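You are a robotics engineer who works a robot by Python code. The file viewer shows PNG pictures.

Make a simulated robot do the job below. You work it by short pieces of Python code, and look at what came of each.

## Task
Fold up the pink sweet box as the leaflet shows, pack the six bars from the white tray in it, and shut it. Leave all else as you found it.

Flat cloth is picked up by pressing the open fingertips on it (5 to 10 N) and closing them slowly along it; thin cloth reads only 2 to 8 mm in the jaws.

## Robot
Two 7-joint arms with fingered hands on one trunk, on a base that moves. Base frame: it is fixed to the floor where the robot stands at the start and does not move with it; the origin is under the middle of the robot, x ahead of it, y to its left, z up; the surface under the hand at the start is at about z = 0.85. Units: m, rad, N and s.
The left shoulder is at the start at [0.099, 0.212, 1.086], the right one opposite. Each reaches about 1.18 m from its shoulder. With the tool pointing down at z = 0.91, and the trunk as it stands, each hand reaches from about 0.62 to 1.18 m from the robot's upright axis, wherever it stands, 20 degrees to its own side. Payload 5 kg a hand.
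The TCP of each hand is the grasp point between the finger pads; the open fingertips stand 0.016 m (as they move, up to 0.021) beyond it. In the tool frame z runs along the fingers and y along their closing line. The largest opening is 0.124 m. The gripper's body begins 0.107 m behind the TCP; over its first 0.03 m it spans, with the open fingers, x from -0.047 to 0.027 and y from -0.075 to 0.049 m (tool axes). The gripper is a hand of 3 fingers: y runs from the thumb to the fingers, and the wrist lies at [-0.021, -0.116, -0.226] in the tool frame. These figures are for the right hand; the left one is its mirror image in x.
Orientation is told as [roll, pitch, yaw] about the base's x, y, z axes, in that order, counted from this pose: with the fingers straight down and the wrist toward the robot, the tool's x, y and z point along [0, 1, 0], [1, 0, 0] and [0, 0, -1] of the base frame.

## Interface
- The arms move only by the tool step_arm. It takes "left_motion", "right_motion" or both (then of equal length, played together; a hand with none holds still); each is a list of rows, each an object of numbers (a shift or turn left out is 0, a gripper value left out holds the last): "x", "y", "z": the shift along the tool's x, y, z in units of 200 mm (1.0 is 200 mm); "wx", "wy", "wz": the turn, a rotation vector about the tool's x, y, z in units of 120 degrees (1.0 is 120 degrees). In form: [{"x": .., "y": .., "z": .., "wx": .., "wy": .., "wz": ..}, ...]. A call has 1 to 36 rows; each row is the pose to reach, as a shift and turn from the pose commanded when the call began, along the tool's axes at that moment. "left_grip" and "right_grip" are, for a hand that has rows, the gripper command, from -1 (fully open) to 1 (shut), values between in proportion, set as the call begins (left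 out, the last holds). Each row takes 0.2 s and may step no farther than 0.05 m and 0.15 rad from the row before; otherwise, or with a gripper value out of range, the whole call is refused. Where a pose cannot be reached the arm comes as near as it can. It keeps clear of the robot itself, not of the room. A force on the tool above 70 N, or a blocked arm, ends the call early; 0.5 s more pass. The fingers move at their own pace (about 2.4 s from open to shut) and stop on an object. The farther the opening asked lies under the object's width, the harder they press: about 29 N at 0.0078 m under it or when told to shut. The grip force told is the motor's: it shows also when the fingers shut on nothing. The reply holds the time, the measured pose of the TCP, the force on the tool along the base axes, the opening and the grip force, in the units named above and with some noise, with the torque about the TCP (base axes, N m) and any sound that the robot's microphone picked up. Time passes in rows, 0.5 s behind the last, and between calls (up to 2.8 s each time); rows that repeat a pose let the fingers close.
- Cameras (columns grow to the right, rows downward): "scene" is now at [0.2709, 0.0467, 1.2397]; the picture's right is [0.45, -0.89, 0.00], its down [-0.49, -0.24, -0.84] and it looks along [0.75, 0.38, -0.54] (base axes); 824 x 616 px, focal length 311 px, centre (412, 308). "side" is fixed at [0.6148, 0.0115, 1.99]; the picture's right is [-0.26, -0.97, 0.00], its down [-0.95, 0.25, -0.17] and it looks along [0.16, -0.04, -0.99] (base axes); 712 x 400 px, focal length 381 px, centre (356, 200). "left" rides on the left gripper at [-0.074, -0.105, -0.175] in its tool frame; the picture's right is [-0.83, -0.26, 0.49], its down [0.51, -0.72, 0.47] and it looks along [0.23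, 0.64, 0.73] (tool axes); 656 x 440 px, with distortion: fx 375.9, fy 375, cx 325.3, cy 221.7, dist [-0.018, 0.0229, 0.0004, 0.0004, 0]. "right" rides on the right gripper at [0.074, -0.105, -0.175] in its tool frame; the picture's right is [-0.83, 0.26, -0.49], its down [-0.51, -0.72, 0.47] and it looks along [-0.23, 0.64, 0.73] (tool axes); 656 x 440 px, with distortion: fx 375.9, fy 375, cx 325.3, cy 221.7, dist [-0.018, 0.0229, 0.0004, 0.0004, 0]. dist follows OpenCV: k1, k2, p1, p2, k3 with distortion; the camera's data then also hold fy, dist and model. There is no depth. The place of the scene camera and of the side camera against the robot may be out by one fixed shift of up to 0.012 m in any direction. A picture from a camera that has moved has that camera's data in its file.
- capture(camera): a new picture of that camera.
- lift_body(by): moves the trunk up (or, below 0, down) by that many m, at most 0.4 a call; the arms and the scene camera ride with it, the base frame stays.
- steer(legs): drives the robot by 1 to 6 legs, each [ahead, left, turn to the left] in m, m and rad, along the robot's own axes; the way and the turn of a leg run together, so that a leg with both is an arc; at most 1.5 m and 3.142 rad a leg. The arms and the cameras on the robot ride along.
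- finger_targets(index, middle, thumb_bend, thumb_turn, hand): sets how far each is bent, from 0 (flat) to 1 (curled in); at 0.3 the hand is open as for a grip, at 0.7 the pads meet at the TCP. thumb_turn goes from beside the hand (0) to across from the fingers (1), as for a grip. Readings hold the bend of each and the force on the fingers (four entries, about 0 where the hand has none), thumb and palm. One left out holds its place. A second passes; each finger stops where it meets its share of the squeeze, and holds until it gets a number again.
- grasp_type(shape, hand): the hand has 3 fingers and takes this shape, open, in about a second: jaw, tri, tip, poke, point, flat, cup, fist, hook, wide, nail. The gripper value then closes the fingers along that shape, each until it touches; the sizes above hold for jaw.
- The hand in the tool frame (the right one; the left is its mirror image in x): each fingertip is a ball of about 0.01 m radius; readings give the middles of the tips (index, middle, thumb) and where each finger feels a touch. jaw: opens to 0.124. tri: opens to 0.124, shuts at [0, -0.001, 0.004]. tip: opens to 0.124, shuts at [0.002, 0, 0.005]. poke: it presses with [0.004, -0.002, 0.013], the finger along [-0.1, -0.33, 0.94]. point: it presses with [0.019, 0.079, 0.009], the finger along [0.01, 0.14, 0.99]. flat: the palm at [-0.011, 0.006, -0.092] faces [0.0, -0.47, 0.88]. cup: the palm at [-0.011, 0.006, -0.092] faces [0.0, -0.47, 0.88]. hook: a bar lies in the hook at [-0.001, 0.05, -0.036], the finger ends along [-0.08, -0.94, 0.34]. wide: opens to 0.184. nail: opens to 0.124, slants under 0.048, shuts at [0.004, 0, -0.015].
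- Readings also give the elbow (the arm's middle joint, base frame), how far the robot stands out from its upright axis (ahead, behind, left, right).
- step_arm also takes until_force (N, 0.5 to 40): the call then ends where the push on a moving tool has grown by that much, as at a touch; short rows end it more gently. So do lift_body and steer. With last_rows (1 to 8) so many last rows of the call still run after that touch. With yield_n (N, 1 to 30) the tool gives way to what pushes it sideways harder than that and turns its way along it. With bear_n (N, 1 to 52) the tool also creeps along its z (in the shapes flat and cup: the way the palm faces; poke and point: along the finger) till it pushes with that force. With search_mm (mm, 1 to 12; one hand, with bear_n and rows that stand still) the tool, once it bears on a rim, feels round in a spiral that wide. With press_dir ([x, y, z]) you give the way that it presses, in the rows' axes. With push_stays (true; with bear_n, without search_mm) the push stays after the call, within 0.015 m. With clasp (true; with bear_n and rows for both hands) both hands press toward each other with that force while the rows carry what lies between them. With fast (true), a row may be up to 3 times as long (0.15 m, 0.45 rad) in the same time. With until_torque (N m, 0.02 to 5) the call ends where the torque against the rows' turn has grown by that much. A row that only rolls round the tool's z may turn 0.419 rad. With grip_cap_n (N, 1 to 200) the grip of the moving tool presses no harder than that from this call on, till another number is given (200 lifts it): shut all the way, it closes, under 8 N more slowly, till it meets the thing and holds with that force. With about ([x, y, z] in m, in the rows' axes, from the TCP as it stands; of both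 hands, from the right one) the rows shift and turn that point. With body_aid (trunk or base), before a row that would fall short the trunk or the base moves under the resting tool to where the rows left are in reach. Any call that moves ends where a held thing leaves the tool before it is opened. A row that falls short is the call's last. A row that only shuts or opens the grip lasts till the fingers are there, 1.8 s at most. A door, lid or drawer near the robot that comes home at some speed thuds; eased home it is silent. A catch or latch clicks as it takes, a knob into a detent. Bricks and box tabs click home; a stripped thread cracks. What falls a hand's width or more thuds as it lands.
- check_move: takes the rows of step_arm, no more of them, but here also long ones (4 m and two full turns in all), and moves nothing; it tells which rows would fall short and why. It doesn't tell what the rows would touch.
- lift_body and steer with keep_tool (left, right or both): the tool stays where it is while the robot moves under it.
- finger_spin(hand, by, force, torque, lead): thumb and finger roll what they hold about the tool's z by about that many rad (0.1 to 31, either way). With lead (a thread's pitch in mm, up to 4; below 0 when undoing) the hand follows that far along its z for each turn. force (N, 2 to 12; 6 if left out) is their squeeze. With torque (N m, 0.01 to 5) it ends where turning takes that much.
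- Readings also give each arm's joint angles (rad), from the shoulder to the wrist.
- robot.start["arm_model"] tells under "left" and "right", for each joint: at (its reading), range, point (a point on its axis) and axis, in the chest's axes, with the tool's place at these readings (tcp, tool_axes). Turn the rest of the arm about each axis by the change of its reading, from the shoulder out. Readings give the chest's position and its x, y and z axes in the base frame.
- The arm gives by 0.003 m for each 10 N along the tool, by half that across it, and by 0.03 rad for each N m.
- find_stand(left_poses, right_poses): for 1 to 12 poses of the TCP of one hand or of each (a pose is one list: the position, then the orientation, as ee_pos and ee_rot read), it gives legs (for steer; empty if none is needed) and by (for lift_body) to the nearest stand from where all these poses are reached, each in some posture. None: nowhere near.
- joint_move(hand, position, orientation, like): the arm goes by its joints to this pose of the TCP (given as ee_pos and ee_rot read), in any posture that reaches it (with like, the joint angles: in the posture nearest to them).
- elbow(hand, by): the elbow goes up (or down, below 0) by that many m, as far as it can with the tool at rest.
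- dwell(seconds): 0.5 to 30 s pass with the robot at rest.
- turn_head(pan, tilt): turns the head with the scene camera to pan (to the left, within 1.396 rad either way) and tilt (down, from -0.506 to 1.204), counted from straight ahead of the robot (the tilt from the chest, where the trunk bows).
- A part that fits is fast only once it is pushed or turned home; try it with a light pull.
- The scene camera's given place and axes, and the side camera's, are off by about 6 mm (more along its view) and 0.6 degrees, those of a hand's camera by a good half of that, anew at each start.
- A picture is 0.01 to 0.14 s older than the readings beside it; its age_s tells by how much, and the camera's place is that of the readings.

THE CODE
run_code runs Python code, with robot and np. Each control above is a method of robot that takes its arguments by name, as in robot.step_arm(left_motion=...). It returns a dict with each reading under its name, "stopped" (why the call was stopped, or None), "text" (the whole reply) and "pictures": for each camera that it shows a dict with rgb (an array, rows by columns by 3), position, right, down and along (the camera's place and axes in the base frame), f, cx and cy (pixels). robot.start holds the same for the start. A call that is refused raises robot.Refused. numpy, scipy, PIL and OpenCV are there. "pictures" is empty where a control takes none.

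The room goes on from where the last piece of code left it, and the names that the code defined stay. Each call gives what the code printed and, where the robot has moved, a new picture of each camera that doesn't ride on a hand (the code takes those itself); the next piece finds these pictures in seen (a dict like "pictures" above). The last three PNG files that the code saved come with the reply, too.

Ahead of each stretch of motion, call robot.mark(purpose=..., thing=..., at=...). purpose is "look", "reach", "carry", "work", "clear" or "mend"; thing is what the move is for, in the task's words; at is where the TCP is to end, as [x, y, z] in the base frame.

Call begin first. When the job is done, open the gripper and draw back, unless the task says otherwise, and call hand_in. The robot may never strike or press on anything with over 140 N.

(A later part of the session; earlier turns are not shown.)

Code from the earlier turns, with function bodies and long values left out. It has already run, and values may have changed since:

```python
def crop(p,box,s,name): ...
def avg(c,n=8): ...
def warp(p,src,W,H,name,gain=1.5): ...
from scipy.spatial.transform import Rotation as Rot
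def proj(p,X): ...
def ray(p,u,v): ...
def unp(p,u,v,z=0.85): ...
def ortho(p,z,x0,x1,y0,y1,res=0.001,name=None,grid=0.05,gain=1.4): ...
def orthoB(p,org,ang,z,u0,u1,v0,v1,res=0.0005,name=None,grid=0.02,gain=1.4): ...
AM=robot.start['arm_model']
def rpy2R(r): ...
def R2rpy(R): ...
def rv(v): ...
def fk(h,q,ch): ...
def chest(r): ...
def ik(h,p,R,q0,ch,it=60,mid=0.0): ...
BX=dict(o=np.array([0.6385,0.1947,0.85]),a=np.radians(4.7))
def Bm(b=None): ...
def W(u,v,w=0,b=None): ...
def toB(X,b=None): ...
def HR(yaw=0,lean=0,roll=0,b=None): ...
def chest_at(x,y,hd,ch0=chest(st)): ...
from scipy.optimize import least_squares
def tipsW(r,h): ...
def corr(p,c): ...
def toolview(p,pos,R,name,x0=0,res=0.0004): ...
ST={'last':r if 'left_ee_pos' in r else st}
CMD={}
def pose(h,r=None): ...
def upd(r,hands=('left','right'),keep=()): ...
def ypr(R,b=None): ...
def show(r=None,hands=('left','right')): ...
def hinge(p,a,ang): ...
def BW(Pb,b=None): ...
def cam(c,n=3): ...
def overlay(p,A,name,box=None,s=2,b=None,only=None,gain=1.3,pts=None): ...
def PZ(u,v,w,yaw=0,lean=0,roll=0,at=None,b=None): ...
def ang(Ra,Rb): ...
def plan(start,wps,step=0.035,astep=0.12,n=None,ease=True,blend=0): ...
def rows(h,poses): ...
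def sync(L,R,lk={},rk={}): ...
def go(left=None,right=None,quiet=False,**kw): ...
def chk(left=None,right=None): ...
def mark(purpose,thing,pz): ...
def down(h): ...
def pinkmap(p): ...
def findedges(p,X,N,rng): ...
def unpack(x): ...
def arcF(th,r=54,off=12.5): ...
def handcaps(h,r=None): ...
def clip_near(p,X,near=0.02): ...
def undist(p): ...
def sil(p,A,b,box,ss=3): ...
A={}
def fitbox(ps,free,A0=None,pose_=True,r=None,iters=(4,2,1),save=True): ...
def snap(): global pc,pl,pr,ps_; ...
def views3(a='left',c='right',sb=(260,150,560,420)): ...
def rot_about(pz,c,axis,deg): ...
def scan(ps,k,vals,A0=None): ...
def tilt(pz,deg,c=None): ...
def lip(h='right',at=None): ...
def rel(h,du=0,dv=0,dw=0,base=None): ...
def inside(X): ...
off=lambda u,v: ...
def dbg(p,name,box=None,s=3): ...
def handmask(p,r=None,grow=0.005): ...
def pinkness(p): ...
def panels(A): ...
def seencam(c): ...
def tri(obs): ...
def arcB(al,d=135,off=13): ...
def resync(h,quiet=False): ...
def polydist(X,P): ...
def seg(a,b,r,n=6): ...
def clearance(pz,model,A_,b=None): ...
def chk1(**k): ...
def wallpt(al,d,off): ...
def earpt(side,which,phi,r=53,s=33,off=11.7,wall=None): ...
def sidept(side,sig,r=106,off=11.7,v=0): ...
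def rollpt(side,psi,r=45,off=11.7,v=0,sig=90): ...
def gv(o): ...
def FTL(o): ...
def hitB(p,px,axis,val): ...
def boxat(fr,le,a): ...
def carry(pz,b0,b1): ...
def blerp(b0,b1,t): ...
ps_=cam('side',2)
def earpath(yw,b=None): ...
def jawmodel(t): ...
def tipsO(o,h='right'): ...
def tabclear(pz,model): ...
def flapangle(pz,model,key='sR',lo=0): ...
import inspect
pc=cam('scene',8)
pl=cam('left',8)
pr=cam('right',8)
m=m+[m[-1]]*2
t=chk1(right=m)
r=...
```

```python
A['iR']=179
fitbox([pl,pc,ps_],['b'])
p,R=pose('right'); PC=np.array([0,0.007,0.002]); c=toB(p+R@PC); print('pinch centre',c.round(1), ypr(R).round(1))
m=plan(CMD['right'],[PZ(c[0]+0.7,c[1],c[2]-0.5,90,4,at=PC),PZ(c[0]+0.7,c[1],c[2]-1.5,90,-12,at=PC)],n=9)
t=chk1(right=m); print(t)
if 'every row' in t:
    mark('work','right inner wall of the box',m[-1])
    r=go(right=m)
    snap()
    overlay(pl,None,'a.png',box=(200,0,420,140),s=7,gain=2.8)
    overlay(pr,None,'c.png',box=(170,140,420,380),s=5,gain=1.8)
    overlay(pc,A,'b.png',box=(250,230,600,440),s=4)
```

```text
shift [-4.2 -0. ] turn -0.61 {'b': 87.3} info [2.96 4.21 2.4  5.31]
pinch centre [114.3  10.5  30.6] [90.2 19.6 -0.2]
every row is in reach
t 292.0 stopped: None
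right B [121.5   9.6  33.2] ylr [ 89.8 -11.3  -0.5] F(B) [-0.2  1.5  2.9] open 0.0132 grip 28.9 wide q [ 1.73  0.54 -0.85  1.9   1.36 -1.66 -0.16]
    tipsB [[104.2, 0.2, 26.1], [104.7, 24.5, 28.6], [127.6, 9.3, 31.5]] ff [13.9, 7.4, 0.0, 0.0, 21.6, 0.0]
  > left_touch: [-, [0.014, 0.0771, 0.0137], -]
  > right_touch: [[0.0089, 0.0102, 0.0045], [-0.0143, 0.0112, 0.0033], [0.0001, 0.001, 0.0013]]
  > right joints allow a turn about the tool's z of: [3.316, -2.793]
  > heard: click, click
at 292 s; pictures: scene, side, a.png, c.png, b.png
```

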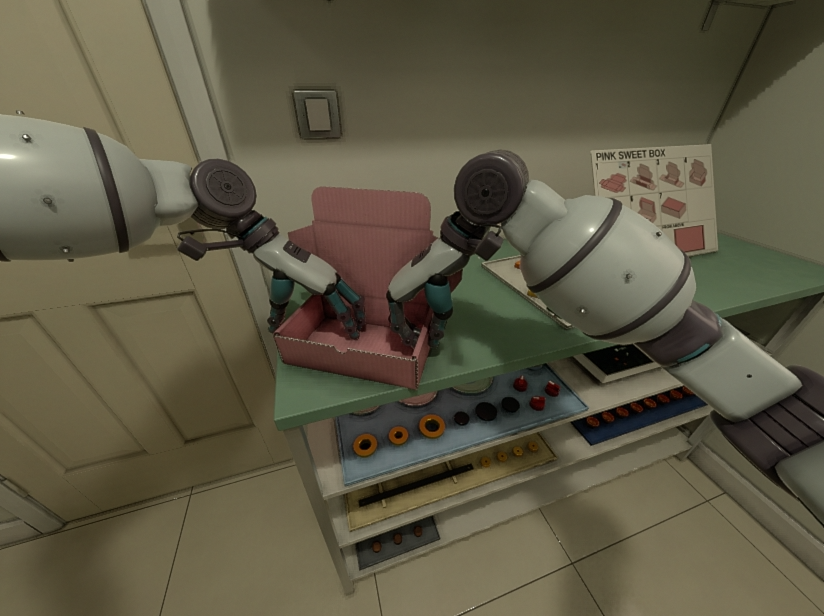

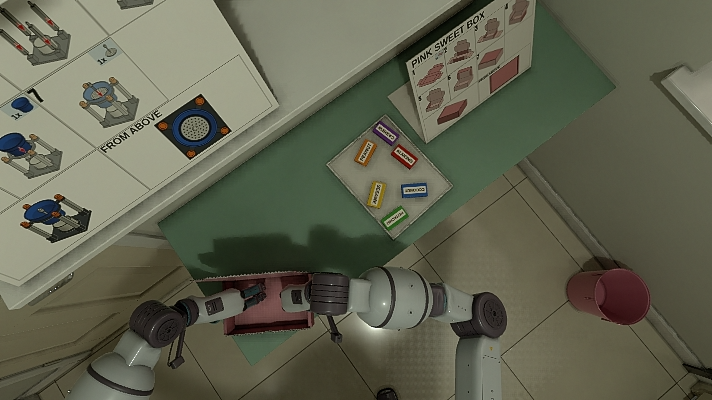

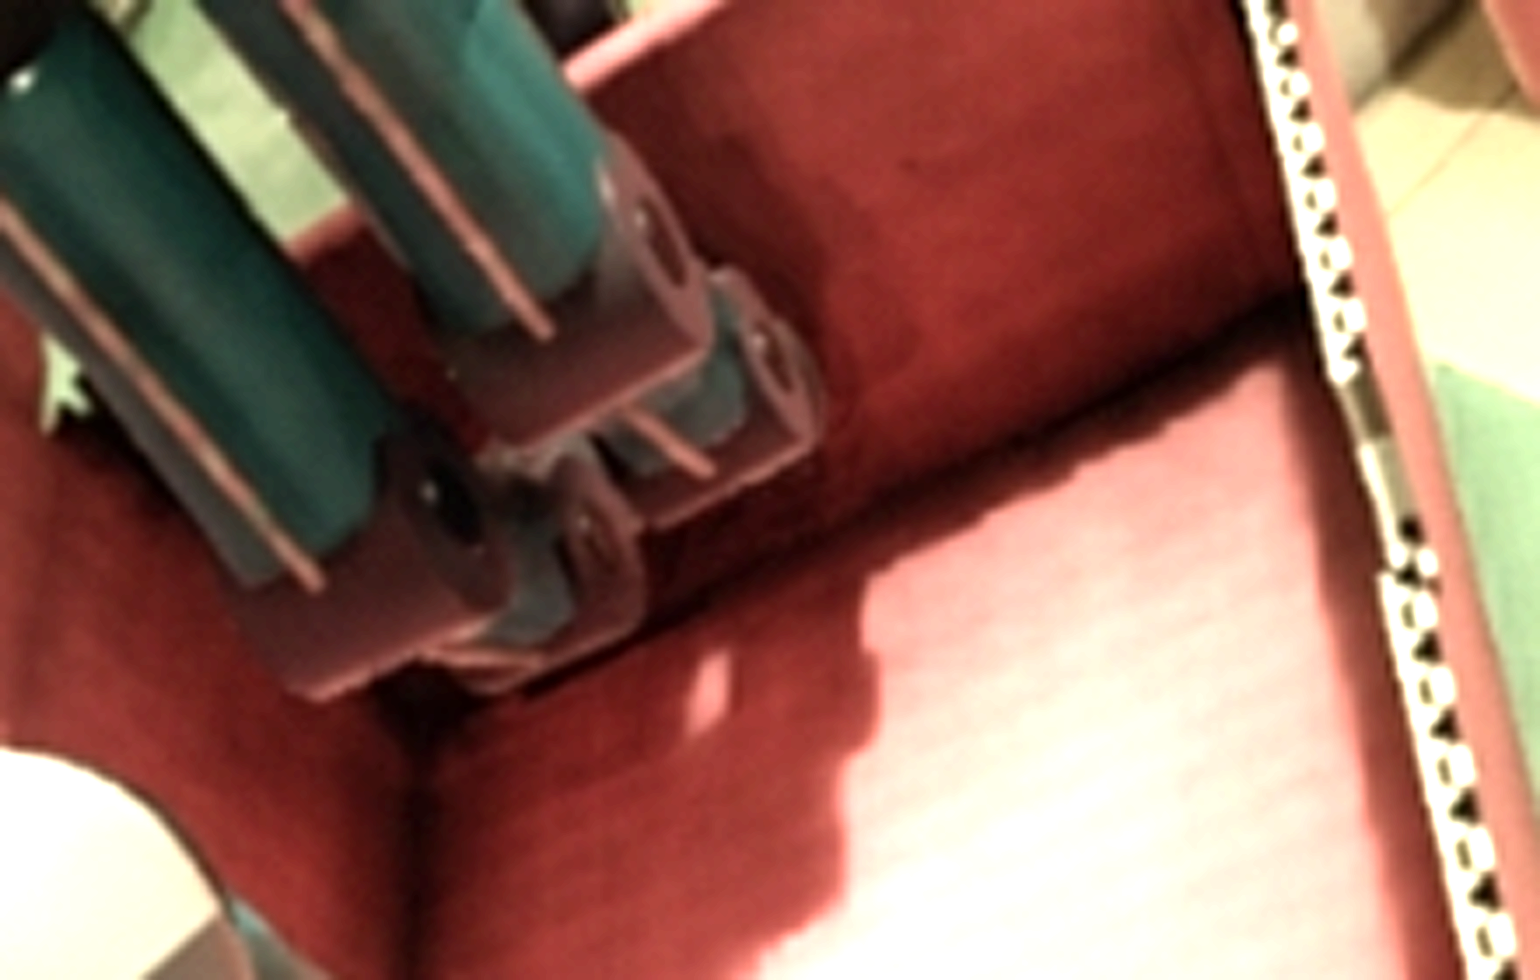

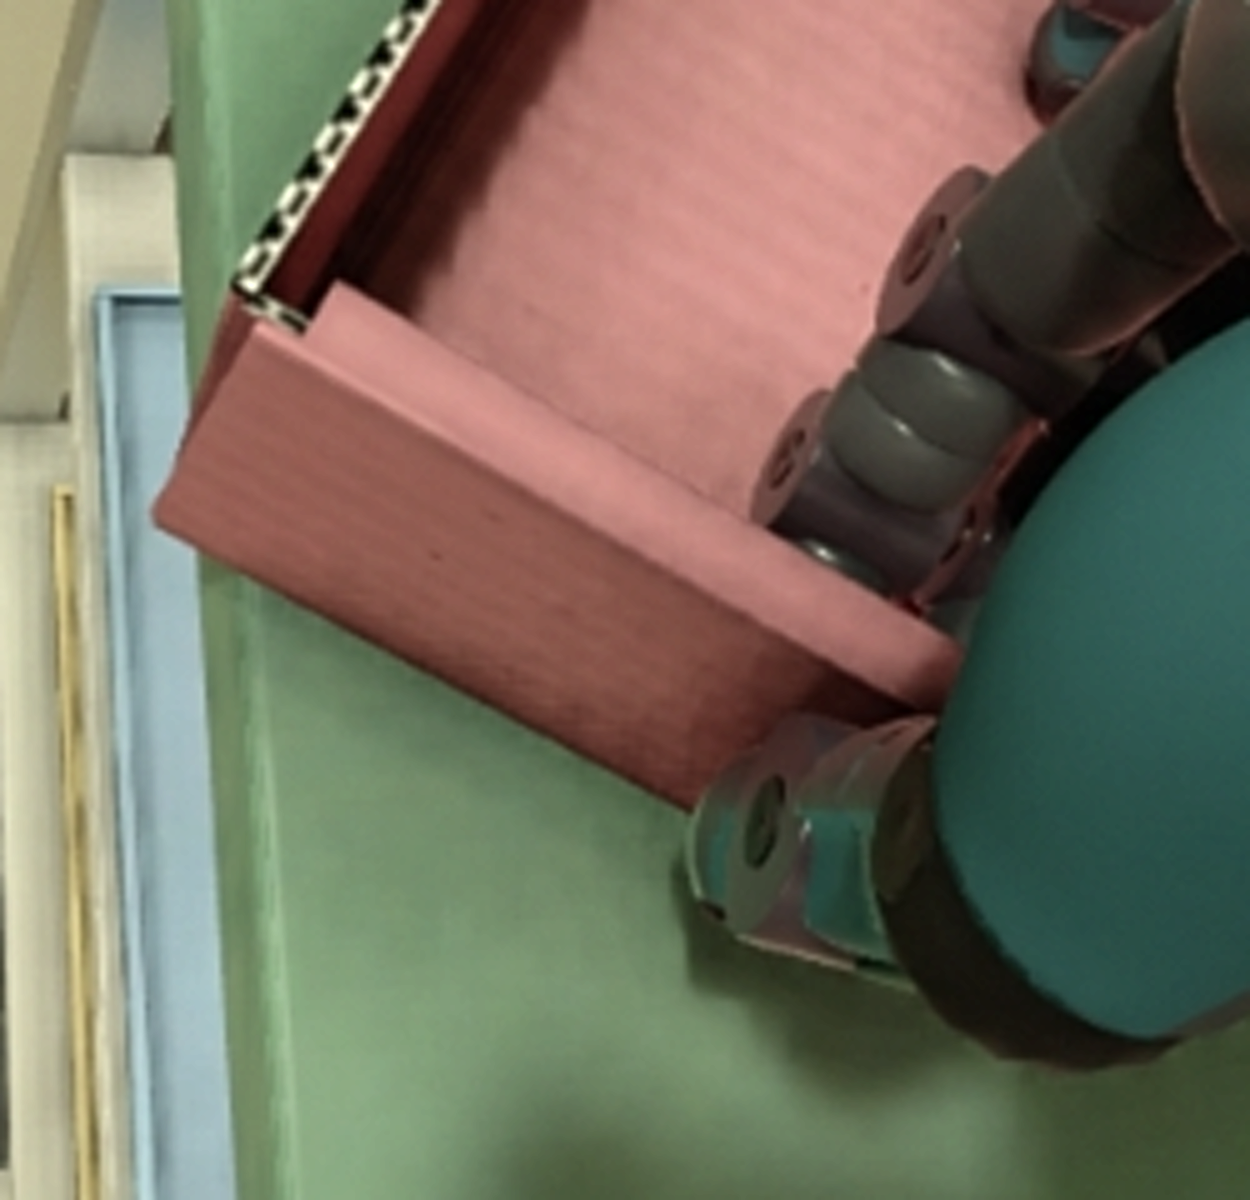

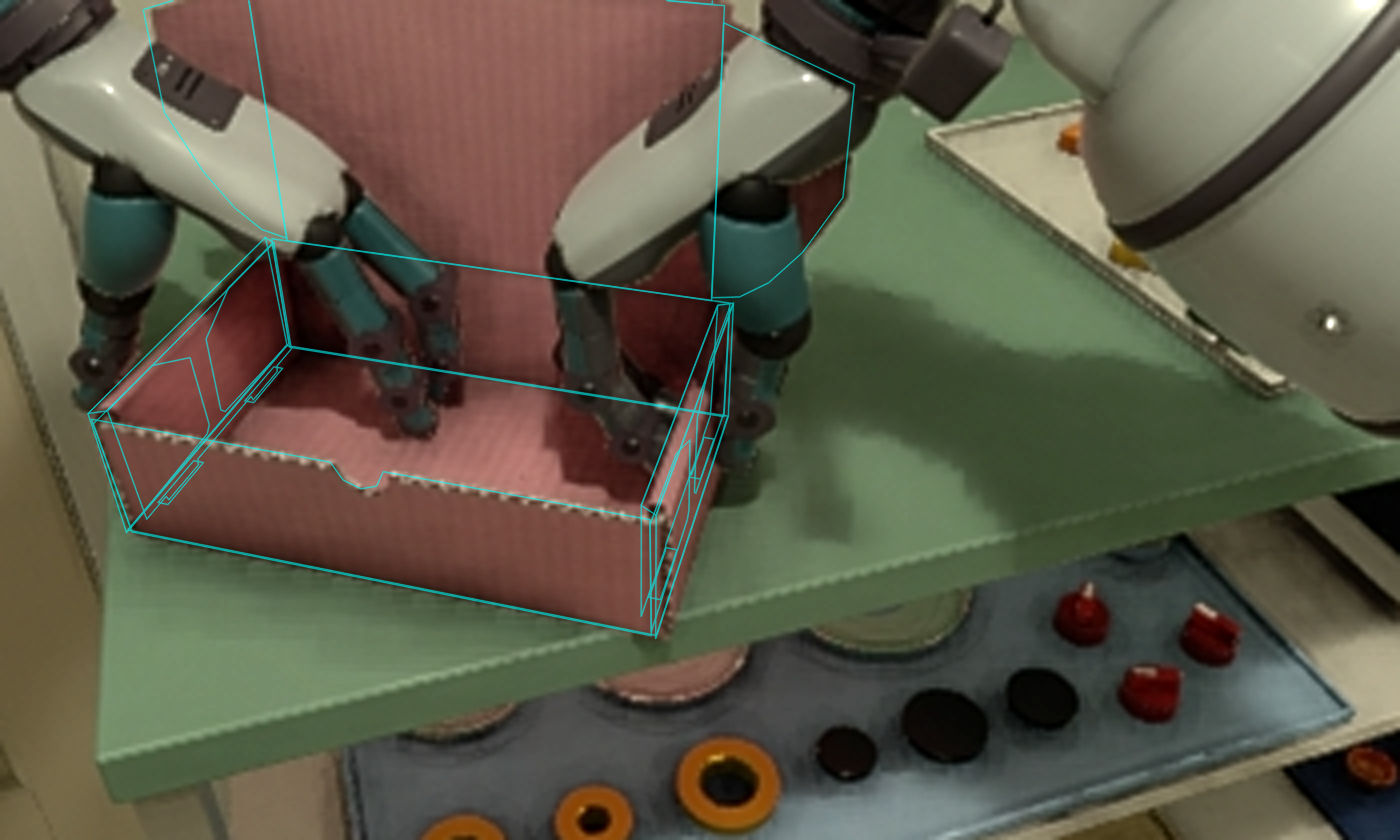

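```python
A['iR']=180
fitbox([pl,pc,ps_],['b'])
print(BX, np.degrees(BX['a']))
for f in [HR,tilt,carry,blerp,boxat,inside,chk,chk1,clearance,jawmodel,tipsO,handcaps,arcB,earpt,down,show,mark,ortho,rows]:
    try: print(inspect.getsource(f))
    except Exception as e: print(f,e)
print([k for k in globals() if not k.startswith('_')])
```

```text
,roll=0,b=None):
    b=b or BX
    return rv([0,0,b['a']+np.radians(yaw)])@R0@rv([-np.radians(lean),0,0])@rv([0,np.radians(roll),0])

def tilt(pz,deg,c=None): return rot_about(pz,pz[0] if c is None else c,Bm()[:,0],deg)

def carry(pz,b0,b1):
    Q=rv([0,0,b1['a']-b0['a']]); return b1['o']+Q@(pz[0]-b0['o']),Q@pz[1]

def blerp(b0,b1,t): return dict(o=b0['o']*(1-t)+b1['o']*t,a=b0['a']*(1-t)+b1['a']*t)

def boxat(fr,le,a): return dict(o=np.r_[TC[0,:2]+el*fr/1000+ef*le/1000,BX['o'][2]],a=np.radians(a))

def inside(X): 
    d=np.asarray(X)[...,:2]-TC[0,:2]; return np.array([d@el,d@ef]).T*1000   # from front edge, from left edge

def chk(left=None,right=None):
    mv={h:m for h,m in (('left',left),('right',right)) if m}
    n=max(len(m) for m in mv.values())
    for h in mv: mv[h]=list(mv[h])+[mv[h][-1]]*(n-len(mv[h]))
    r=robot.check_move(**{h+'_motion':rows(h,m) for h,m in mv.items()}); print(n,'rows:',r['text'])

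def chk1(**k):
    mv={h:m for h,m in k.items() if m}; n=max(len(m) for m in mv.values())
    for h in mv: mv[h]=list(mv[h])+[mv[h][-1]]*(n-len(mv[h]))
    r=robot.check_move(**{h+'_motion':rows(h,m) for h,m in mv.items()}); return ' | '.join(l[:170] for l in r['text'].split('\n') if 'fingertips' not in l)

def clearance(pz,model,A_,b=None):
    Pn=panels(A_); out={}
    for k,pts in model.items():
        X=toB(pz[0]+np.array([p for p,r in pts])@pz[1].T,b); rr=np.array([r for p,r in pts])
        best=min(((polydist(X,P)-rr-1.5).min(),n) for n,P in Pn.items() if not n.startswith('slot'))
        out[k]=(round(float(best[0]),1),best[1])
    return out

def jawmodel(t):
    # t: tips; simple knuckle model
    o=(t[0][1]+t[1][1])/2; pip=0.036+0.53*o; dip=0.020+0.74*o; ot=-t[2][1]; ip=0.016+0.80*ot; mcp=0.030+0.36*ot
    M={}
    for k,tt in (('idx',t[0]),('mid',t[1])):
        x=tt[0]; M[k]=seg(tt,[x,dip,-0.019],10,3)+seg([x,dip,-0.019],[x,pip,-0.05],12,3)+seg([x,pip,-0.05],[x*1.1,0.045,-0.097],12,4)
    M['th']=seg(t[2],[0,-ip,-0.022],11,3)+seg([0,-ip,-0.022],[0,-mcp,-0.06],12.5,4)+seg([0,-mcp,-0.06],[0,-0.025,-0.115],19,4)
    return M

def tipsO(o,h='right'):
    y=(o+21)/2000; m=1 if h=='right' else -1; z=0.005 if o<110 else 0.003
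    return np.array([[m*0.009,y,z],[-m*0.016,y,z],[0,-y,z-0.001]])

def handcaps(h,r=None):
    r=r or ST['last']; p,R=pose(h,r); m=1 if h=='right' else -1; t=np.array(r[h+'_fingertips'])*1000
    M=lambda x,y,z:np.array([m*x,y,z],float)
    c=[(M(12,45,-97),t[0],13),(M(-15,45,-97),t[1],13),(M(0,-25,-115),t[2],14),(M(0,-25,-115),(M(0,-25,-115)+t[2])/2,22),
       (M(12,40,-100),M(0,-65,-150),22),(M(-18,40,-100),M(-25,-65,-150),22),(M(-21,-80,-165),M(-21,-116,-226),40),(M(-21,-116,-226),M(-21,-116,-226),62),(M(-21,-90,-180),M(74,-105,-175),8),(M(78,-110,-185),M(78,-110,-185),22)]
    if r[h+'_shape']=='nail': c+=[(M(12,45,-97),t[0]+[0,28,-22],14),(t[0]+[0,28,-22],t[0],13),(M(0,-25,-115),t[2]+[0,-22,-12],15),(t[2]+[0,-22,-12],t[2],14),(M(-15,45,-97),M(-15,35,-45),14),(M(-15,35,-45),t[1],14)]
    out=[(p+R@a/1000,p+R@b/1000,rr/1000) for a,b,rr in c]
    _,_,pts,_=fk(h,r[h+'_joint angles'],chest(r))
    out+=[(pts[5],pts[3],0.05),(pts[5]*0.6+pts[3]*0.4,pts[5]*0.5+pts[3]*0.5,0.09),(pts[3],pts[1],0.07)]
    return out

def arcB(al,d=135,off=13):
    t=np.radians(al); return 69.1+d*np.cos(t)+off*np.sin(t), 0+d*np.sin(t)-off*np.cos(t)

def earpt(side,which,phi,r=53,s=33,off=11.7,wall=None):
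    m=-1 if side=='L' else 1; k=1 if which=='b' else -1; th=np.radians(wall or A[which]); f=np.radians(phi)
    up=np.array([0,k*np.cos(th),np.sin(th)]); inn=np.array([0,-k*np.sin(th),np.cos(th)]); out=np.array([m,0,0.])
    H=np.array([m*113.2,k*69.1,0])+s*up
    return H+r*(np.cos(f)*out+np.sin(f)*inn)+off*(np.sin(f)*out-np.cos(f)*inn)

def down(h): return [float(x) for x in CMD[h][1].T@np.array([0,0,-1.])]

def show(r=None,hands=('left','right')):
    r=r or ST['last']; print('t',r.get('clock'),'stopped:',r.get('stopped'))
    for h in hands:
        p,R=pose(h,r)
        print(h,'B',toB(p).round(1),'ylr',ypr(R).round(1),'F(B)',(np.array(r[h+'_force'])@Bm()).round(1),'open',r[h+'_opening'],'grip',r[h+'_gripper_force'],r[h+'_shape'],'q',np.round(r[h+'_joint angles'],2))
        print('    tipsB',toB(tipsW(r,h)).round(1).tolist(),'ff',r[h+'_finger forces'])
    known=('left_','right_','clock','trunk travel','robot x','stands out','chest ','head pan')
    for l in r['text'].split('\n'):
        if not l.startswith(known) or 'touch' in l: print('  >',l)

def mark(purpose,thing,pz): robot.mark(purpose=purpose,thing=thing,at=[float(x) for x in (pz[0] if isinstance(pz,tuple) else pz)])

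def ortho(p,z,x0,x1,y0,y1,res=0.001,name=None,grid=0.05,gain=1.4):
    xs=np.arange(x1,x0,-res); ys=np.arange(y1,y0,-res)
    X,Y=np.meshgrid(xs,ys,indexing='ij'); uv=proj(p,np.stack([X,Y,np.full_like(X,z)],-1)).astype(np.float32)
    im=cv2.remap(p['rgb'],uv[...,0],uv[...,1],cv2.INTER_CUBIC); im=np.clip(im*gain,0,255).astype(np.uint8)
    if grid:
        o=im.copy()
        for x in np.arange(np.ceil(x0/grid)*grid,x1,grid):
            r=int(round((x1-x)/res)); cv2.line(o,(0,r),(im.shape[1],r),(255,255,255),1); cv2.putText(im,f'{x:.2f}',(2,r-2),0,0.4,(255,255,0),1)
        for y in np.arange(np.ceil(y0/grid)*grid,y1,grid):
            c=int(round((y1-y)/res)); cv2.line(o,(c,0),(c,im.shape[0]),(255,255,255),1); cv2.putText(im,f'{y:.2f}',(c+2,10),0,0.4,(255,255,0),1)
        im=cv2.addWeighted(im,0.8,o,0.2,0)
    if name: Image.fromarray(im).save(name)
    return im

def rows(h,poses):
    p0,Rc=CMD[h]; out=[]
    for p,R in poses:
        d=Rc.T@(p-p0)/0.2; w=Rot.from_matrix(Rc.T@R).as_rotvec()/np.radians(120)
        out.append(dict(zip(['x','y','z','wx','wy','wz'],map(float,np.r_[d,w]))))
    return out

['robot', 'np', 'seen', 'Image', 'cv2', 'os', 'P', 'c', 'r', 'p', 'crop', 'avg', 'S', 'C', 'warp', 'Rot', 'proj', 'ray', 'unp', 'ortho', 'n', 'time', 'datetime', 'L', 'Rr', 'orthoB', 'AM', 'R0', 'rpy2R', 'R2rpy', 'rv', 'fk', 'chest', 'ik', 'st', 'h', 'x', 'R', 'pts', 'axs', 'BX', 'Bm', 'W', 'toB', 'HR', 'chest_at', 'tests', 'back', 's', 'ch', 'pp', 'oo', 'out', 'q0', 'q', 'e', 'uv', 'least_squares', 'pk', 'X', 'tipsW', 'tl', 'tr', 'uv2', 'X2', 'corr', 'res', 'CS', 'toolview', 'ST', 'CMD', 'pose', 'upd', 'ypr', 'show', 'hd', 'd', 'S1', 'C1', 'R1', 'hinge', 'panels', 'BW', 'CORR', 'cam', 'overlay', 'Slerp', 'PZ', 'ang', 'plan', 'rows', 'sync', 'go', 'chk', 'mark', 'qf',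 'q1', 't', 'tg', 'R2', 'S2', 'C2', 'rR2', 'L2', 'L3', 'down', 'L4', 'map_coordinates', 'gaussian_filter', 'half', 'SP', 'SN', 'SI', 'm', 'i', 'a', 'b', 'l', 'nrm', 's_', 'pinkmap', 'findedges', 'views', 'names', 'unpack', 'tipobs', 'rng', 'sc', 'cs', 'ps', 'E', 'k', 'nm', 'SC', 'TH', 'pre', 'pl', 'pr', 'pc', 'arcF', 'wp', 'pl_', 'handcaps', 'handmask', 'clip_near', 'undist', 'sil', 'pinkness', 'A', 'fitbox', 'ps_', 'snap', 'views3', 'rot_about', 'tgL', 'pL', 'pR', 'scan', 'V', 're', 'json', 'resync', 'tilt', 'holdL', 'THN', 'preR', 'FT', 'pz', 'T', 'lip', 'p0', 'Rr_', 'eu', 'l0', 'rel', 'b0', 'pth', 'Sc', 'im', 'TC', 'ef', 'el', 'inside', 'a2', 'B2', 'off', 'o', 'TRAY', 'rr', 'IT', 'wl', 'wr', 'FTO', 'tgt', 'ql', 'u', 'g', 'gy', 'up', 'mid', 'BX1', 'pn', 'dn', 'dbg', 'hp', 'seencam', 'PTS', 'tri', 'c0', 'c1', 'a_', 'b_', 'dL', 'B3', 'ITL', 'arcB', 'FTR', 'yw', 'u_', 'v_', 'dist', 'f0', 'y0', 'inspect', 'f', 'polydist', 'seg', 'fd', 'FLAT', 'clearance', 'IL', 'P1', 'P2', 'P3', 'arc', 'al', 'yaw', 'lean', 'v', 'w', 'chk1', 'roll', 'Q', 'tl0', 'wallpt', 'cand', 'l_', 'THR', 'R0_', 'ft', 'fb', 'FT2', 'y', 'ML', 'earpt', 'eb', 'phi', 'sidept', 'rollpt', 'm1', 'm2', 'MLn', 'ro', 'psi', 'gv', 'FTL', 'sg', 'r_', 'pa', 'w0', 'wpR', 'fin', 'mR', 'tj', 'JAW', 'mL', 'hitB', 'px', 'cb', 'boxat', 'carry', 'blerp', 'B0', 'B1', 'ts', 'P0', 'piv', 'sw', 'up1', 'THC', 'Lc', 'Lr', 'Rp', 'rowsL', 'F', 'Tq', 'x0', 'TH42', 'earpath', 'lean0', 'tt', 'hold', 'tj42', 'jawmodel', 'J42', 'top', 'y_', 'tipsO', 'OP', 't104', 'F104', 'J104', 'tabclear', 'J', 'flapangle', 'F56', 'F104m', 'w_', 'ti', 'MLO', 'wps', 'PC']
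at 292 s; pictures: none, as the robot has not moved
```

```python
print(BX, np.degrees(BX['a']), inside(BX['o']))
print([ (j['range']) for j in robot.start['arm_model']['right']['joints']] if 'joints' in robot.start['arm_model']['right'] else robot.start['arm_model']['right'])
ps_=cam('side',16)
ortho(ps_,0.868,0.62,1.08,-0.36,0.08,res=0.0004,name='a.png',gain=1.3)
```

```text
{'o': array([0.573, 0.275, 0.854]), 'a': np.float64(-0.17738443883993094)} -10.163379696824519 [110.341 142.463]
{'at': [2.15513, 0.61279, -1.076, 1.72665, -2.10993, 1.69384, -2.2033], 'range': [[-1.15192, 2.96706], [-0.40143, 2.56563], [-2.56563, 2.56563], [0.03491, 2.51327], [-2.86234, 2.86234], [-2.00713, 2.00713], [-3.00197, 3.00197]], 'point': [[0.02, -0.128, 0.0], [0.02, -0.2117, 0.0], [0.1179, -0.2943, 0.0648], [0.3522, -0.4611, 0.2401], [0.3847, -0.3643, 0.3443], [0.4004, -0.124, 0.5236], [0.4531, -0.124, 0.5076]], 'axis': [[0.0, -1.0, 0.0], [0.5516, 0.0, -0.8341], [0.6823, -0.5752, 0.4512], [-0.7133, -0.3884, 0.5834], [0.0525, 0.8005, 0.5971], [-0.2337, 0.5912, -0.772], [0.9571, 0.0, -0.2897]], 'slides': [False, False, False, False, False, False, False], 'tcp': [0.627, -0.1026, 0.4098], 'tool_axes': [[0.0, 1.0, 0.0001], [0.8074, 0.0, 0.5901], [0.5901, 0.0001, -0.8074]]}
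at 292 s; pictures: a.png
```

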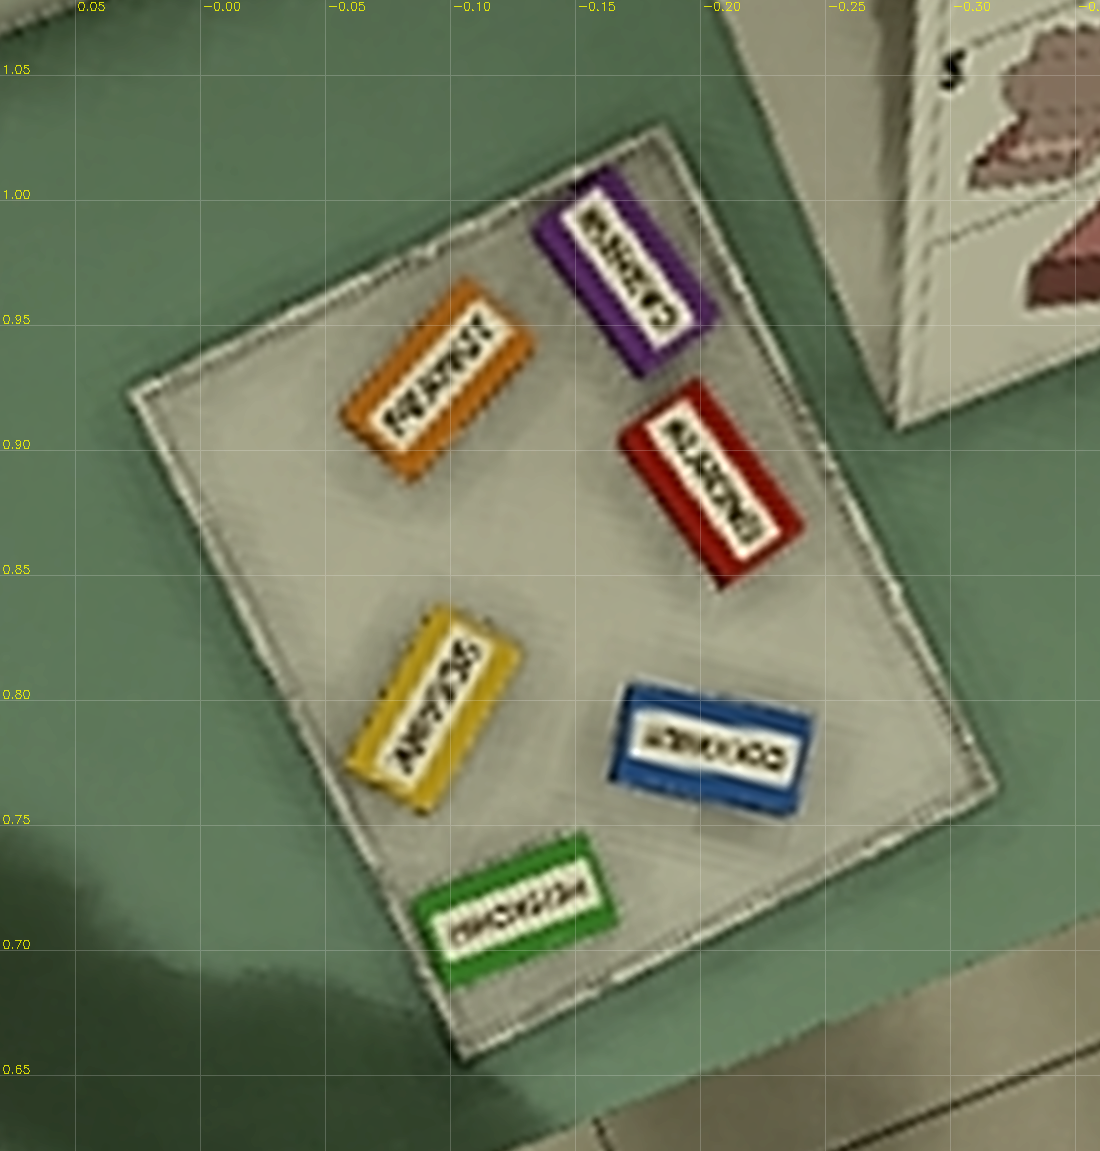

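```python
cor={'peanut':[(465,275),(537,343),(412,486),(338,416)],'cashew':[(530,228),(607,165),(718,320),(641,379)],'almond':[(616,438),(695,378),(805,526),(722,589)],
'sesame':[(440,602),(523,648),(428,816),(345,770)],'coconut':[(815,713),(797,817),(608,780),(627,682)],'pistachio':[(582,831),(620,922),(445,988),(408,895)]}
BAR={}
for k,c in cor.items():
    X=np.array([(1.08-r_*0.0004,0.08-c_*0.0004) for c_,r_ in c]); ax=(X[0]+X[1]-X[2]-X[3])/2; wd=(X[1]+X[2]-X[0]-X[3])/2
    yw=(np.degrees(np.arctan2(ax[1],ax[0]))+90+90)%180-90
    BAR[k]=dict(c=X.mean(0),yaw=yw); print(k,X.mean(0).round(4),'L',round(np.linalg.norm(ax)*1000,1),'W',round(np.linalg.norm(wd)*1000,1),'yaw',round(yw,1))
WB=dict(o=np.zeros(3),a=0.0)
def PW(xy,z,yaw,lean=0,roll=0,at=None):
    R=HR(yaw,lean,roll,WB); p=np.r_[xy,z]
    if at is not None: p=p-R@np.array(at)
    return p,R
print('roll +60 tool z in B', (Bm().T@HR(0,0,60)[:,2]).round(2))
chs=chest(ST['last'])
def iks(h,ps,q0=None,ch=None,mid=0.3):
    q=np.array(ST['last'][h+'_joint angles'] if q0 is None else q0); out=[]
    for n,pz in ps:
        q,e,pts=ik(h,pz[0],pz[1],q,ch or chs,it=120,mid=mid); print(f'   {h[0]} {n:14s} e={e*1000:5.1f}',q.round(2),'elbow',pts[3].round(2))
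    return q
for k,v in BAR.items():
    iks('right',[(k,PW(v['c'],0.87,v['yaw'],5))])
for (fr,le,a) in [(215,275,5),(215,275,15),(190,270,10)]:
    b=boxat(fr,le,a); print(fr,le,a,b['o'].round(3))
    iks('right',[('pinch',PZ(121,10,33,90,-5,b=b)),('flap0',PZ(140,120,120,20,0,60,b=b)),('flap1',PZ(66,70,125,0,0,60,b=b)),('placeL',PZ(-42,-3,18,0,8,0,b=b)),('placeR',PZ(42,-3,18,0,8,0,b=b)),('wide',PZ(100,0,30,0,0,50,b=b))])
    iks('left',[('hold',PZ(-96,9,19,-74,-3,b=b)),('tuck0',PZ(-30,70,215,0,10,0,b=b)),('tuck1',PZ(-30,50,200,0,60,0,b=b)),('flap0',PZ(-140,120,120,-20,0,-60,b=b)),('flap1',PZ(-66,70,125,0,0,-60,b=b)),('in',PZ(0,-60,100,0,35,0,b=b))])
```

```text
peanut [ 0.928 -0.095] L 75.9 W 40.2 yaw 48.4
cashew [ 0.971 -0.17 ] L 75.6 W 39.3 yaw -54.0
almond [ 0.887 -0.204] L 73.8 W 40.7 yaw -54.2
sesame [ 0.796 -0.094] L 77.2 W 38.0 yaw 60.5
coconut [ 0.781 -0.205] L 76.6 W 41.1 yaw -10.2
pistachio [ 0.716 -0.126] L 74.5 W 39.7 yaw 20.4
roll +60 tool z in B [-0.87  0.   -0.5 ]
   r peanut         e=  0.0 [ 1.91  0.55 -0.8   0.84  1.41 -1.24 -0.67] elbow [ 0.42 -0.26  0.99]
   r cashew         e=  0.0 [ 2.03  0.42 -1.09  0.78  0.46 -1.52  1.27] elbow [ 0.45 -0.2   1.03]
   r almond         e=  0.0 [ 2.1   0.7  -1.4   1.22  0.73 -1.6   1.49] elbow [ 0.4  -0.32  1.06]
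   r sesame         e=  0.0 [ 1.79  0.82 -0.88  1.33  1.62 -1.26 -0.62] elbow [ 0.35 -0.37  0.97]
   r coconut        e=  0.0 [ 1.84  1.05 -1.09  1.7   0.86 -1.27  0.89] elbow [ 0.28 -0.45  1.01]
   r pistachio      e=  0.0 [ 1.72  1.09 -0.96  1.84  1.12 -1.12  0.43] elbow [ 0.26 -0.46  0.99]
215 275 5 [0.72  0.191 0.854]
   r pinch          e=  0.0 [ 2.02  0.6  -1.17  1.3   1.79 -1.47 -0.91] elbow [ 0.42 -0.28  1.03]
   r flap0          e=  0.0 [ 1.76  0.46 -0.5   0.99  1.69 -1.33  0.22] elbow [ 0.42 -0.23  0.93]
   r flap1          e=  0.0 [ 1.59  0.62 -0.63  1.57  1.35 -0.94  0.92] elbow [ 0.36 -0.3   0.88]
   r placeL         e=  0.0 [ 2.06  0.48 -1.41  1.79  0.72 -1.45  1.28] elbow [ 0.45 -0.22  1.03]
   r placeR         e=  0.0 [ 2.01  0.64 -1.35  1.86  0.73 -1.41  1.19] elbow [ 0.41 -0.29  1.02]
   r wide           e=  0.0 [ 1.57  0.85 -0.86  1.77  1.3  -0.81  0.99] elbow [ 0.31 -0.39  0.91]
   l hold           e=  0.0 [-0.76  2.5   1.32  1.43  2.08 -0.95 -0.66] elbow [0.34 0.64 1.15]
   l tuck0          e= 91.7 [-0.54  2.54  1.39  1.57  1.17 -1.21  1.19] elbow [0.32 0.63 1.24]
   l tuck1          e=  9.7 [-0.73  2.54  1.27  1.98 -0.08 -1.39  1.83] elbow [0.35 0.63 1.16]
   l flap0          e= 45.2 [-0.61  2.54  0.77  1.03  0.34  0.87  2.69] elbow [0.33 0.64 1.2 ]
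   l flap1          e=  0.1 [-0.39  2.54  0.65  1.59  0.97  0.23  2.26] elbow [0.3  0.63 1.28]
   l in             e= 32.4 [-0.7   2.54  1.28  2.15  0.38 -1.48  1.8 ] elbow [0.34 0.63 1.18]
215 275 15 [0.72  0.191 0.854]
   r pinch          e=  0.0 [ 2.06  0.52 -1.21  1.14  1.84 -1.55 -1.13] elbow [ 0.44 -0.24  1.04]
   r flap0          e=  0.0 [ 1.94  0.31 -0.5   0.57  1.71 -1.5  -0.05] elbow [ 0.46 -0.16  1.  ]
   r flap1          e=  0.0 [ 1.63  0.52 -0.57  1.4   1.51 -1.07  0.64] elbow [ 0.39 -0.26  0.88]
   r placeL         e=  0.0 [ 2.    0.52 -1.33  1.81  0.74 -1.36  1.09] elbow [ 0.44 -0.24  1.01]
   r placeR         e=  0.0 [ 1.95  0.66 -1.26  1.83  0.78 -1.3   0.97] elbow [ 0.41 -0.3   1.  ]
   r wide           e=  0.0 [ 1.53  0.73 -0.7   1.6   1.49 -0.97  0.64] elbow [ 0.33 -0.34  0.88]
   l hold           e=  0.0 [-0.71  2.46  1.26  1.55  1.97 -0.85 -0.38] elbow [0.32 0.66 1.17]
   l tuck0          e=104.6 [-0.54  2.54  1.38  1.59  1.13 -1.35  1.35] elbow [0.32 0.63 1.25]
   l tuck1          e= 60.7 [-0.77  2.54  1.33  1.96 -0.04 -1.61  1.77] elbow [0.35 0.63 1.15]
   l flap0          e=  0.0 [-0.96  2.31  1.56  1.31  2.46 -0.65  0.22] elbow [0.28 0.71 1.08]
   l flap1          e=  1.1 [-0.3   2.54  0.57  1.74  2.22  0.19  1.11] elbow [0.28 0.64 1.31]
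   l in             e=304.9 [-1.12  2.54  1.92  2.22  2.83  1.95 -1.84] elbow [0.35 0.63 1.03]
190 270 10 [0.695 0.186 0.854]
   r pinch          e=  0.0 [ 2.02  0.62 -1.19  1.32  1.82 -1.49 -0.97] elbow [ 0.42 -0.29  1.03]
   r flap0          e=  0.0 [ 1.78  0.45 -0.52  0.96  1.75 -1.38  0.17] elbow [ 0.42 -0.23  0.93]
   r flap1          e=  0.0 [ 1.58  0.62 -0.6   1.57  1.43 -0.99  0.82] elbow [ 0.36 -0.3   0.88]
   r placeL         e=  0.0 [ 2.04  0.53 -1.39  1.87  0.73 -1.43  1.23] elbow [ 0.44 -0.25  1.02]
   r placeR         e=  0.0 [ 1.98  0.68 -1.32  1.92  0.75 -1.38  1.13] elbow [ 0.4  -0.31  1.01]
   r wide           e=  0.0 [ 1.53  0.85 -0.8   1.76  1.41 -0.85  0.85] elbow [ 0.3  -0.39  0.9 ]
   l hold           e=  0.0 [-0.71  2.45  1.26  1.58  2.01 -0.87 -0.47] elbow [0.32 0.66 1.17]
   l tuck0          e= 80.6 [-0.52  2.54  1.38  1.65  1.15 -1.3   1.32] elbow [0.32 0.63 1.25]
   l tuck1          e= 28.4 [-0.74  2.54  1.3   2.03 -0.05 -1.55  1.8 ] elbow [0.35 0.63 1.16]
   l flap0          e=  0.0 [-0.46  2.53  0.61  1.29  0.53  0.71  2.56] elbow [0.31 0.64 1.25]
   l flap1          e=  0.0 [-0.59  2.32  1.05  1.74  1.33 -0.14  1.69] elbow [0.27 0.71 1.19]
   l in             e= 70.1 [-0.73  2.54  1.31  2.19  0.41 -1.66  1.84] elbow [0.35 0.63 1.17]
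at 292 s; pictures: none, as the robot has not moved
```

```python
def ikb(h,pz,q0,ch=None,wm=0.004):
    ch=ch or chs; rg=np.array(AM[h]['range']); lo,hi=rg[:,0]+0.04,rg[:,1]-0.04; q0=np.clip(q0,lo+1e-3,hi-1e-3)
    def rs(q):
        x,Rc,_,_=fk(h,q,ch); s=(q-rg.mean(1))/((rg[:,1]-rg[:,0])/2)
        return np.r_[pz[0]-x,0.3*Rot.from_matrix(pz[1]@Rc.T).as_rotvec(),wm*s**6,0.0005*(q-q0)]
    s=least_squares(rs,q0,bounds=(lo,hi)); return s.x,np.linalg.norm(s.fun[:6])
def iks(h,ps,q0=None):
    q=np.array(ST['last'][h+'_joint angles'] if q0 is None else q0)
    for n,pz in ps:
        q,e=ikb(h,pz,q); print(f'   {h[0]} {n:10s} e={e*1000:5.1f}',q.round(2),'elbow',fk(h,q,chs)[2][3].round(2))
    return q
for (x,y,a) in [(0.70,0.28,-10),(0.72,0.25,-10),(0.70,0.27,0)]:
    b=dict(o=np.array([x,y,BX['o'][2]]),a=np.radians(a)); print(x,y,a,inside(b['o']).round(0))
    iks('right',[('pinch',PZ(121,10,33,90,-5,b=b)),('flap0',PZ(140,120,120,20,0,60,b=b)),('flap1',PZ(66,70,125,0,0,60,b=b)),('tuck0',PZ(30,70,215,0,10,0,b=b)),('tuck1',PZ(30,50,200,0,60,0,b=b)),('placeL',PZ(-42,-3,18,0,8,0,b=b)),('placeR',PZ(42,-3,18,0,8,0,b=b)),('wide',PZ(100,0,30,0,0,50,b=b)),('in',PZ(0,-60,100,0,35,0,b=b))])
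    iks('left',[('hold',PZ(-96,9,19,-74,-3,b=b)),('flap0',PZ(-140,120,120,-20,0,-60,b=b)),('flap1',PZ(-66,70,125,0,0,-60,b=b)),('wide',PZ(-100,0,30,0,0,-50,b=b)),('tuck0',PZ(-30,70,215,-10,10,0,b=b)),('tuck1',PZ(-30,50,200,-10,60,0,b=b)),('in',PZ(0,-60,100,-10,35,0,b=b))])
```

```text
0.7 0.28 -10 [230. 185.]
   r pinch      e=  0.0 [ 1.99  0.59 -1.19  1.54  1.61 -1.32 -0.42] elbow [ 0.42 -0.27  1.01]
   r flap0      e=  0.0 [ 1.73  0.72 -0.86  1.51  1.63 -0.82  0.77] elbow [ 0.36 -0.34  0.94]
   r flap1      e=  0.0 [ 1.57  0.58 -0.72  1.83  0.79 -0.98  1.55] elbow [ 0.36 -0.28  0.86]
   r tuck0      e=  0.0 [ 2.46  0.35 -1.55  1.53  1.   -1.57  1.4 ] elbow [ 0.45 -0.16  1.21]
   r tuck1      e=  0.0 [ 1.53  0.14 -0.85  1.89 -0.67 -1.47  0.91] elbow [ 0.39 -0.08  0.81]
   r placeL     e=  0.0 [ 2.29  0.23 -1.7   1.62  0.87 -1.54  1.69] elbow [ 0.47 -0.11  1.12]
   r placeR     e=  0.0 [ 2.34  0.4  -1.75  1.8   0.88 -1.51  1.72] elbow [ 0.46 -0.19  1.14]
   r wide       e=  0.0 [ 1.79  0.84 -1.23  2.02  0.68 -0.87  1.88] elbow [ 0.34 -0.38  0.96]
   r in         e=  0.0 [ 2.56  0.21 -1.96  1.98  0.65 -1.74  2.07] elbow [ 0.45 -0.1   1.24]
   l hold       e=  0.1 [-0.82  2.46  1.39  1.27  2.22 -1.19 -1.09] elbow [0.33 0.66 1.13]
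   l flap0      e= 38.8 [-0.96  2.53  1.57  0.78  2.71 -1.23 -0.24] elbow [0.35 0.63 1.08]
   l flap1      e=  0.1 [-0.94  2.32  1.53  1.33  2.53 -0.69  0.15] elbow [0.29 0.71 1.09]
   l wide       e=  0.1 [-0.88  2.18  1.32  1.52  2.47 -0.57  0.06] elbow [0.23 0.75 1.1 ]
   l tuck0      e=  0.1 [-0.61  2.45  1.47  1.57  1.43 -0.96  0.56] elbow [0.31 0.66 1.21]
   l tuck1      e=  0.0 [-0.66  2.23  1.17  1.98 -0.41 -0.68  2.11] elbow [0.24 0.73 1.16]
   l in         e=  0.0 [-0.51  2.18  1.03  2.21  0.24 -0.71  1.66] elbow [0.21 0.75 1.2 ]
0.72 0.25 -10 [237. 220.]
   r pinch      e=  0.0 [ 2.    0.61 -1.18  1.49  1.64 -1.33 -0.49] elbow [ 0.42 -0.28  1.02]
   r flap0      e=  0.0 [ 1.73  0.72 -0.82  1.43  1.69 -0.87  0.67] elbow [ 0.37 -0.34  0.94]
   r flap1      e=  0.0 [ 1.57  0.61 -0.7   1.78  0.86 -0.95  1.47] elbow [ 0.36 -0.3   0.87]
   r tuck0      e=  0.0 [ 2.44  0.39 -1.52  1.52  0.98 -1.55  1.34] elbow [ 0.45 -0.18  1.2 ]
   r tuck1      e=  0.0 [ 1.56  0.22 -0.86  1.89 -0.61 -1.45  0.95] elbow [ 0.39 -0.12  0.82]
   r placeL     e=  0.0 [ 2.26  0.29 -1.67  1.62  0.84 -1.52  1.64] elbow [ 0.47 -0.13  1.11]
   r placeR     e=  0.0 [ 2.31  0.46 -1.72  1.79  0.85 -1.49  1.66] elbow [ 0.45 -0.21  1.13]
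   r wide       e=  0.0 [ 1.82  0.89 -1.26  1.97  0.75 -0.8   1.83] elbow [ 0.33 -0.39  0.98]
   r in         e=  0.0 [ 2.52  0.29 -1.93  1.99  0.58 -1.72  2.01] elbow [ 0.45 -0.14  1.22]
   l hold       e=  1.0 [-0.9   2.53  1.53  1.2   2.11 -1.24 -1.05] elbow [0.35 0.63 1.1 ]
   l flap0      e= 54.8 [-0.96  2.53  1.57  0.84  2.7  -1.14 -0.21] elbow [0.35 0.63 1.08]
   l flap1      e=  0.1 [-0.94  2.38  1.54  1.28  2.51 -0.68  0.17] elbow [0.31 0.68 1.09]
   l wide       e=  0.1 [-0.89  2.25  1.33  1.49  2.45 -0.55  0.1 ] elbow [0.26 0.73 1.1 ]
   l tuck0      e=  0.1 [-0.64  2.52  1.5   1.51  1.4  -0.97  0.57] elbow [0.33 0.63 1.21]
   l tuck1      e=  0.0 [-0.7   2.3   1.21  1.93 -0.38 -0.7   2.07] elbow [0.27 0.71 1.16]
   l in         e=  0.0 [-0.59  2.25  1.11  2.16  0.27 -0.75  1.63] elbow [0.24 0.73 1.19]
0.7 0.27 0 [226. 194.]
   r pinch      e=  0.0 [ 2.03  0.56 -1.22  1.41  1.73 -1.36 -0.68] elbow [ 0.43 -0.26  1.03]
   r flap0      e=  0.0 [ 1.75  0.58 -0.76  1.26  1.78 -1.03  0.45] elbow [ 0.4  -0.28  0.93]
   r flap1      e=  0.0 [ 1.59  0.56 -0.69  1.7   1.07 -0.93  1.23] elbow [ 0.37 -0.28  0.87]
   r tuck0      e=  0.0 [ 2.38  0.39 -1.43  1.55  0.96 -1.5   1.21] elbow [ 0.45 -0.18  1.17]
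   r tuck1      e=  0.0 [ 1.72  0.37 -1.07  1.94 -0.4  -1.42  1.15] elbow [ 0.42 -0.18  0.89]
   r placeL     e=  0.0 [ 2.22  0.31 -1.61  1.7   0.8  -1.47  1.52] elbow [ 0.47 -0.14  1.09]
   r placeR     e=  0.0 [ 2.24  0.48 -1.64  1.83  0.81 -1.42  1.51] elbow [ 0.45 -0.22  1.1 ]
   r wide       e=  0.0 [ 1.88  0.87 -1.32  1.9   0.98 -0.66  1.56] elbow [ 0.34 -0.39  0.99]
   r in         e=  0.0 [ 2.4   0.39 -1.81  2.08  0.43 -1.66  1.85] elbow [ 0.45 -0.18  1.17]
   l hold       e=  0.1 [-0.77  2.4   1.33  1.4   2.16 -1.05 -0.87] elbow [0.31 0.68 1.14]
   l flap0      e=  0.2 [-1.01  2.48  1.68  0.83  2.6  -1.16 -0.12] elbow [0.34 0.65 1.06]
   l flap1      e=  0.1 [-0.85  2.24  1.4   1.51  2.39 -0.45  0.4 ] elbow [0.26 0.73 1.11]
   l wide       e=  0.0 [-0.74  2.13  1.14  1.71  2.23 -0.33  0.43] elbow [0.21 0.76 1.13]
   l tuck0      e=  0.1 [-0.6   2.46  1.48  1.62  1.28 -1.06  0.8 ] elbow [0.31 0.66 1.21]
   l tuck1      e=  0.0 [-0.66  2.28  1.18  2.04 -0.25 -0.94  1.97] elbow [0.26 0.72 1.17]
   l in         e=  0.0 [-0.6   2.27  1.15  2.25  0.28 -1.02  1.69] elbow [0.25 0.72 1.18]
at 292 s; pictures: none, as the robot has not moved
```

```python
resync('left'); resync('right')
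B0=dict(BX); B1=dict(o=np.array([0.675,0.255,BX['o'][2]]),a=np.radians(3))
n=10; ts=(1-np.cos(np.pi*np.arange(1,n+1)/n))/2
mL=[carry(CMD['left'],B0,blerp(B0,B1,t)) for t in ts]; mR=[carry(CMD['right'],B0,blerp(B0,B1,t)) for t in ts]
t=chk1(left=mL,right=mR); print(t)
if t.count('every row')>=1 and 'short' not in t:
    mark('carry','pink sweet box',mR[-1])
    r=go(left=mL,right=mR,quiet=True); BX.update(B1); show(r)
    snap(); fitbox([pl,pc,ps_],['b']); views3(sb=(250,200,600,410))
```

```text
left cmd [-94.8   6.4   8.4] [-74.2  -5.7  -0.1] meas [-92.9   7.   18.3] [-73.8  -3.4   1.2] res 0.0011
right cmd [119.   11.1  32.2] [ 90.3 -11.5   0.5] meas [119.    9.6  33.2] [ 89.9 -11.3  -0.5] res 0.0009
every row is in reach
t 295.2 stopped: None
left B [-93.2   4.6  18. ] ylr [-74.6  -2.9   0.7] F(B) [-0.8 -3.8 18.2] open 0.1217 grip 0.0 jaw q [-0.62  2.39  1.11  1.56  2.23 -0.89 -0.8 ]
    tipsB [[-22.0, 14.9, 10.2], [-27.9, 39.2, 9.2], [-162.5, -14.8, 19.6]] ff [0.0, 18.2, 0.0, 0.0, 0.0, 0.0]
right B [118.8  10.2  34. ] ylr [ 89.9 -11.7  -0.1] F(B) [-1.1  0.5 -0.5] open 0.0139 grip 28.7 wide q [ 1.83  0.45 -0.87  1.46  1.44 -1.69 -0.66]
    tipsB [[101.9, 2.5, 27.9], [99.4, 26.1, 28.0], [125.8, 11.0, 33.0]] ff [11.9, 10.2, 0.0, 0.0, 21.3, 0.0]
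  > left_touch: [-, [0.0115, 0.0756, 0.0149], -]
  > right_touch: [[0.0076, 0.0111, 0.0039], [-0.0171, 0.0137, 0.0048], [0.0009, 0.0008, 0.0011]]
  > left joints allow a turn about the tool's z of: [0.698, -2.094]
  > right joints allow a turn about the tool's z of: [3.665, -2.269]
shift [  1.5 -11.4] turn 5.49 {'b': 86.9} info [3.24 4.39 2.47 4.53]
at 295 s; pictures: scene, side, a.png, c.png, b.png
```

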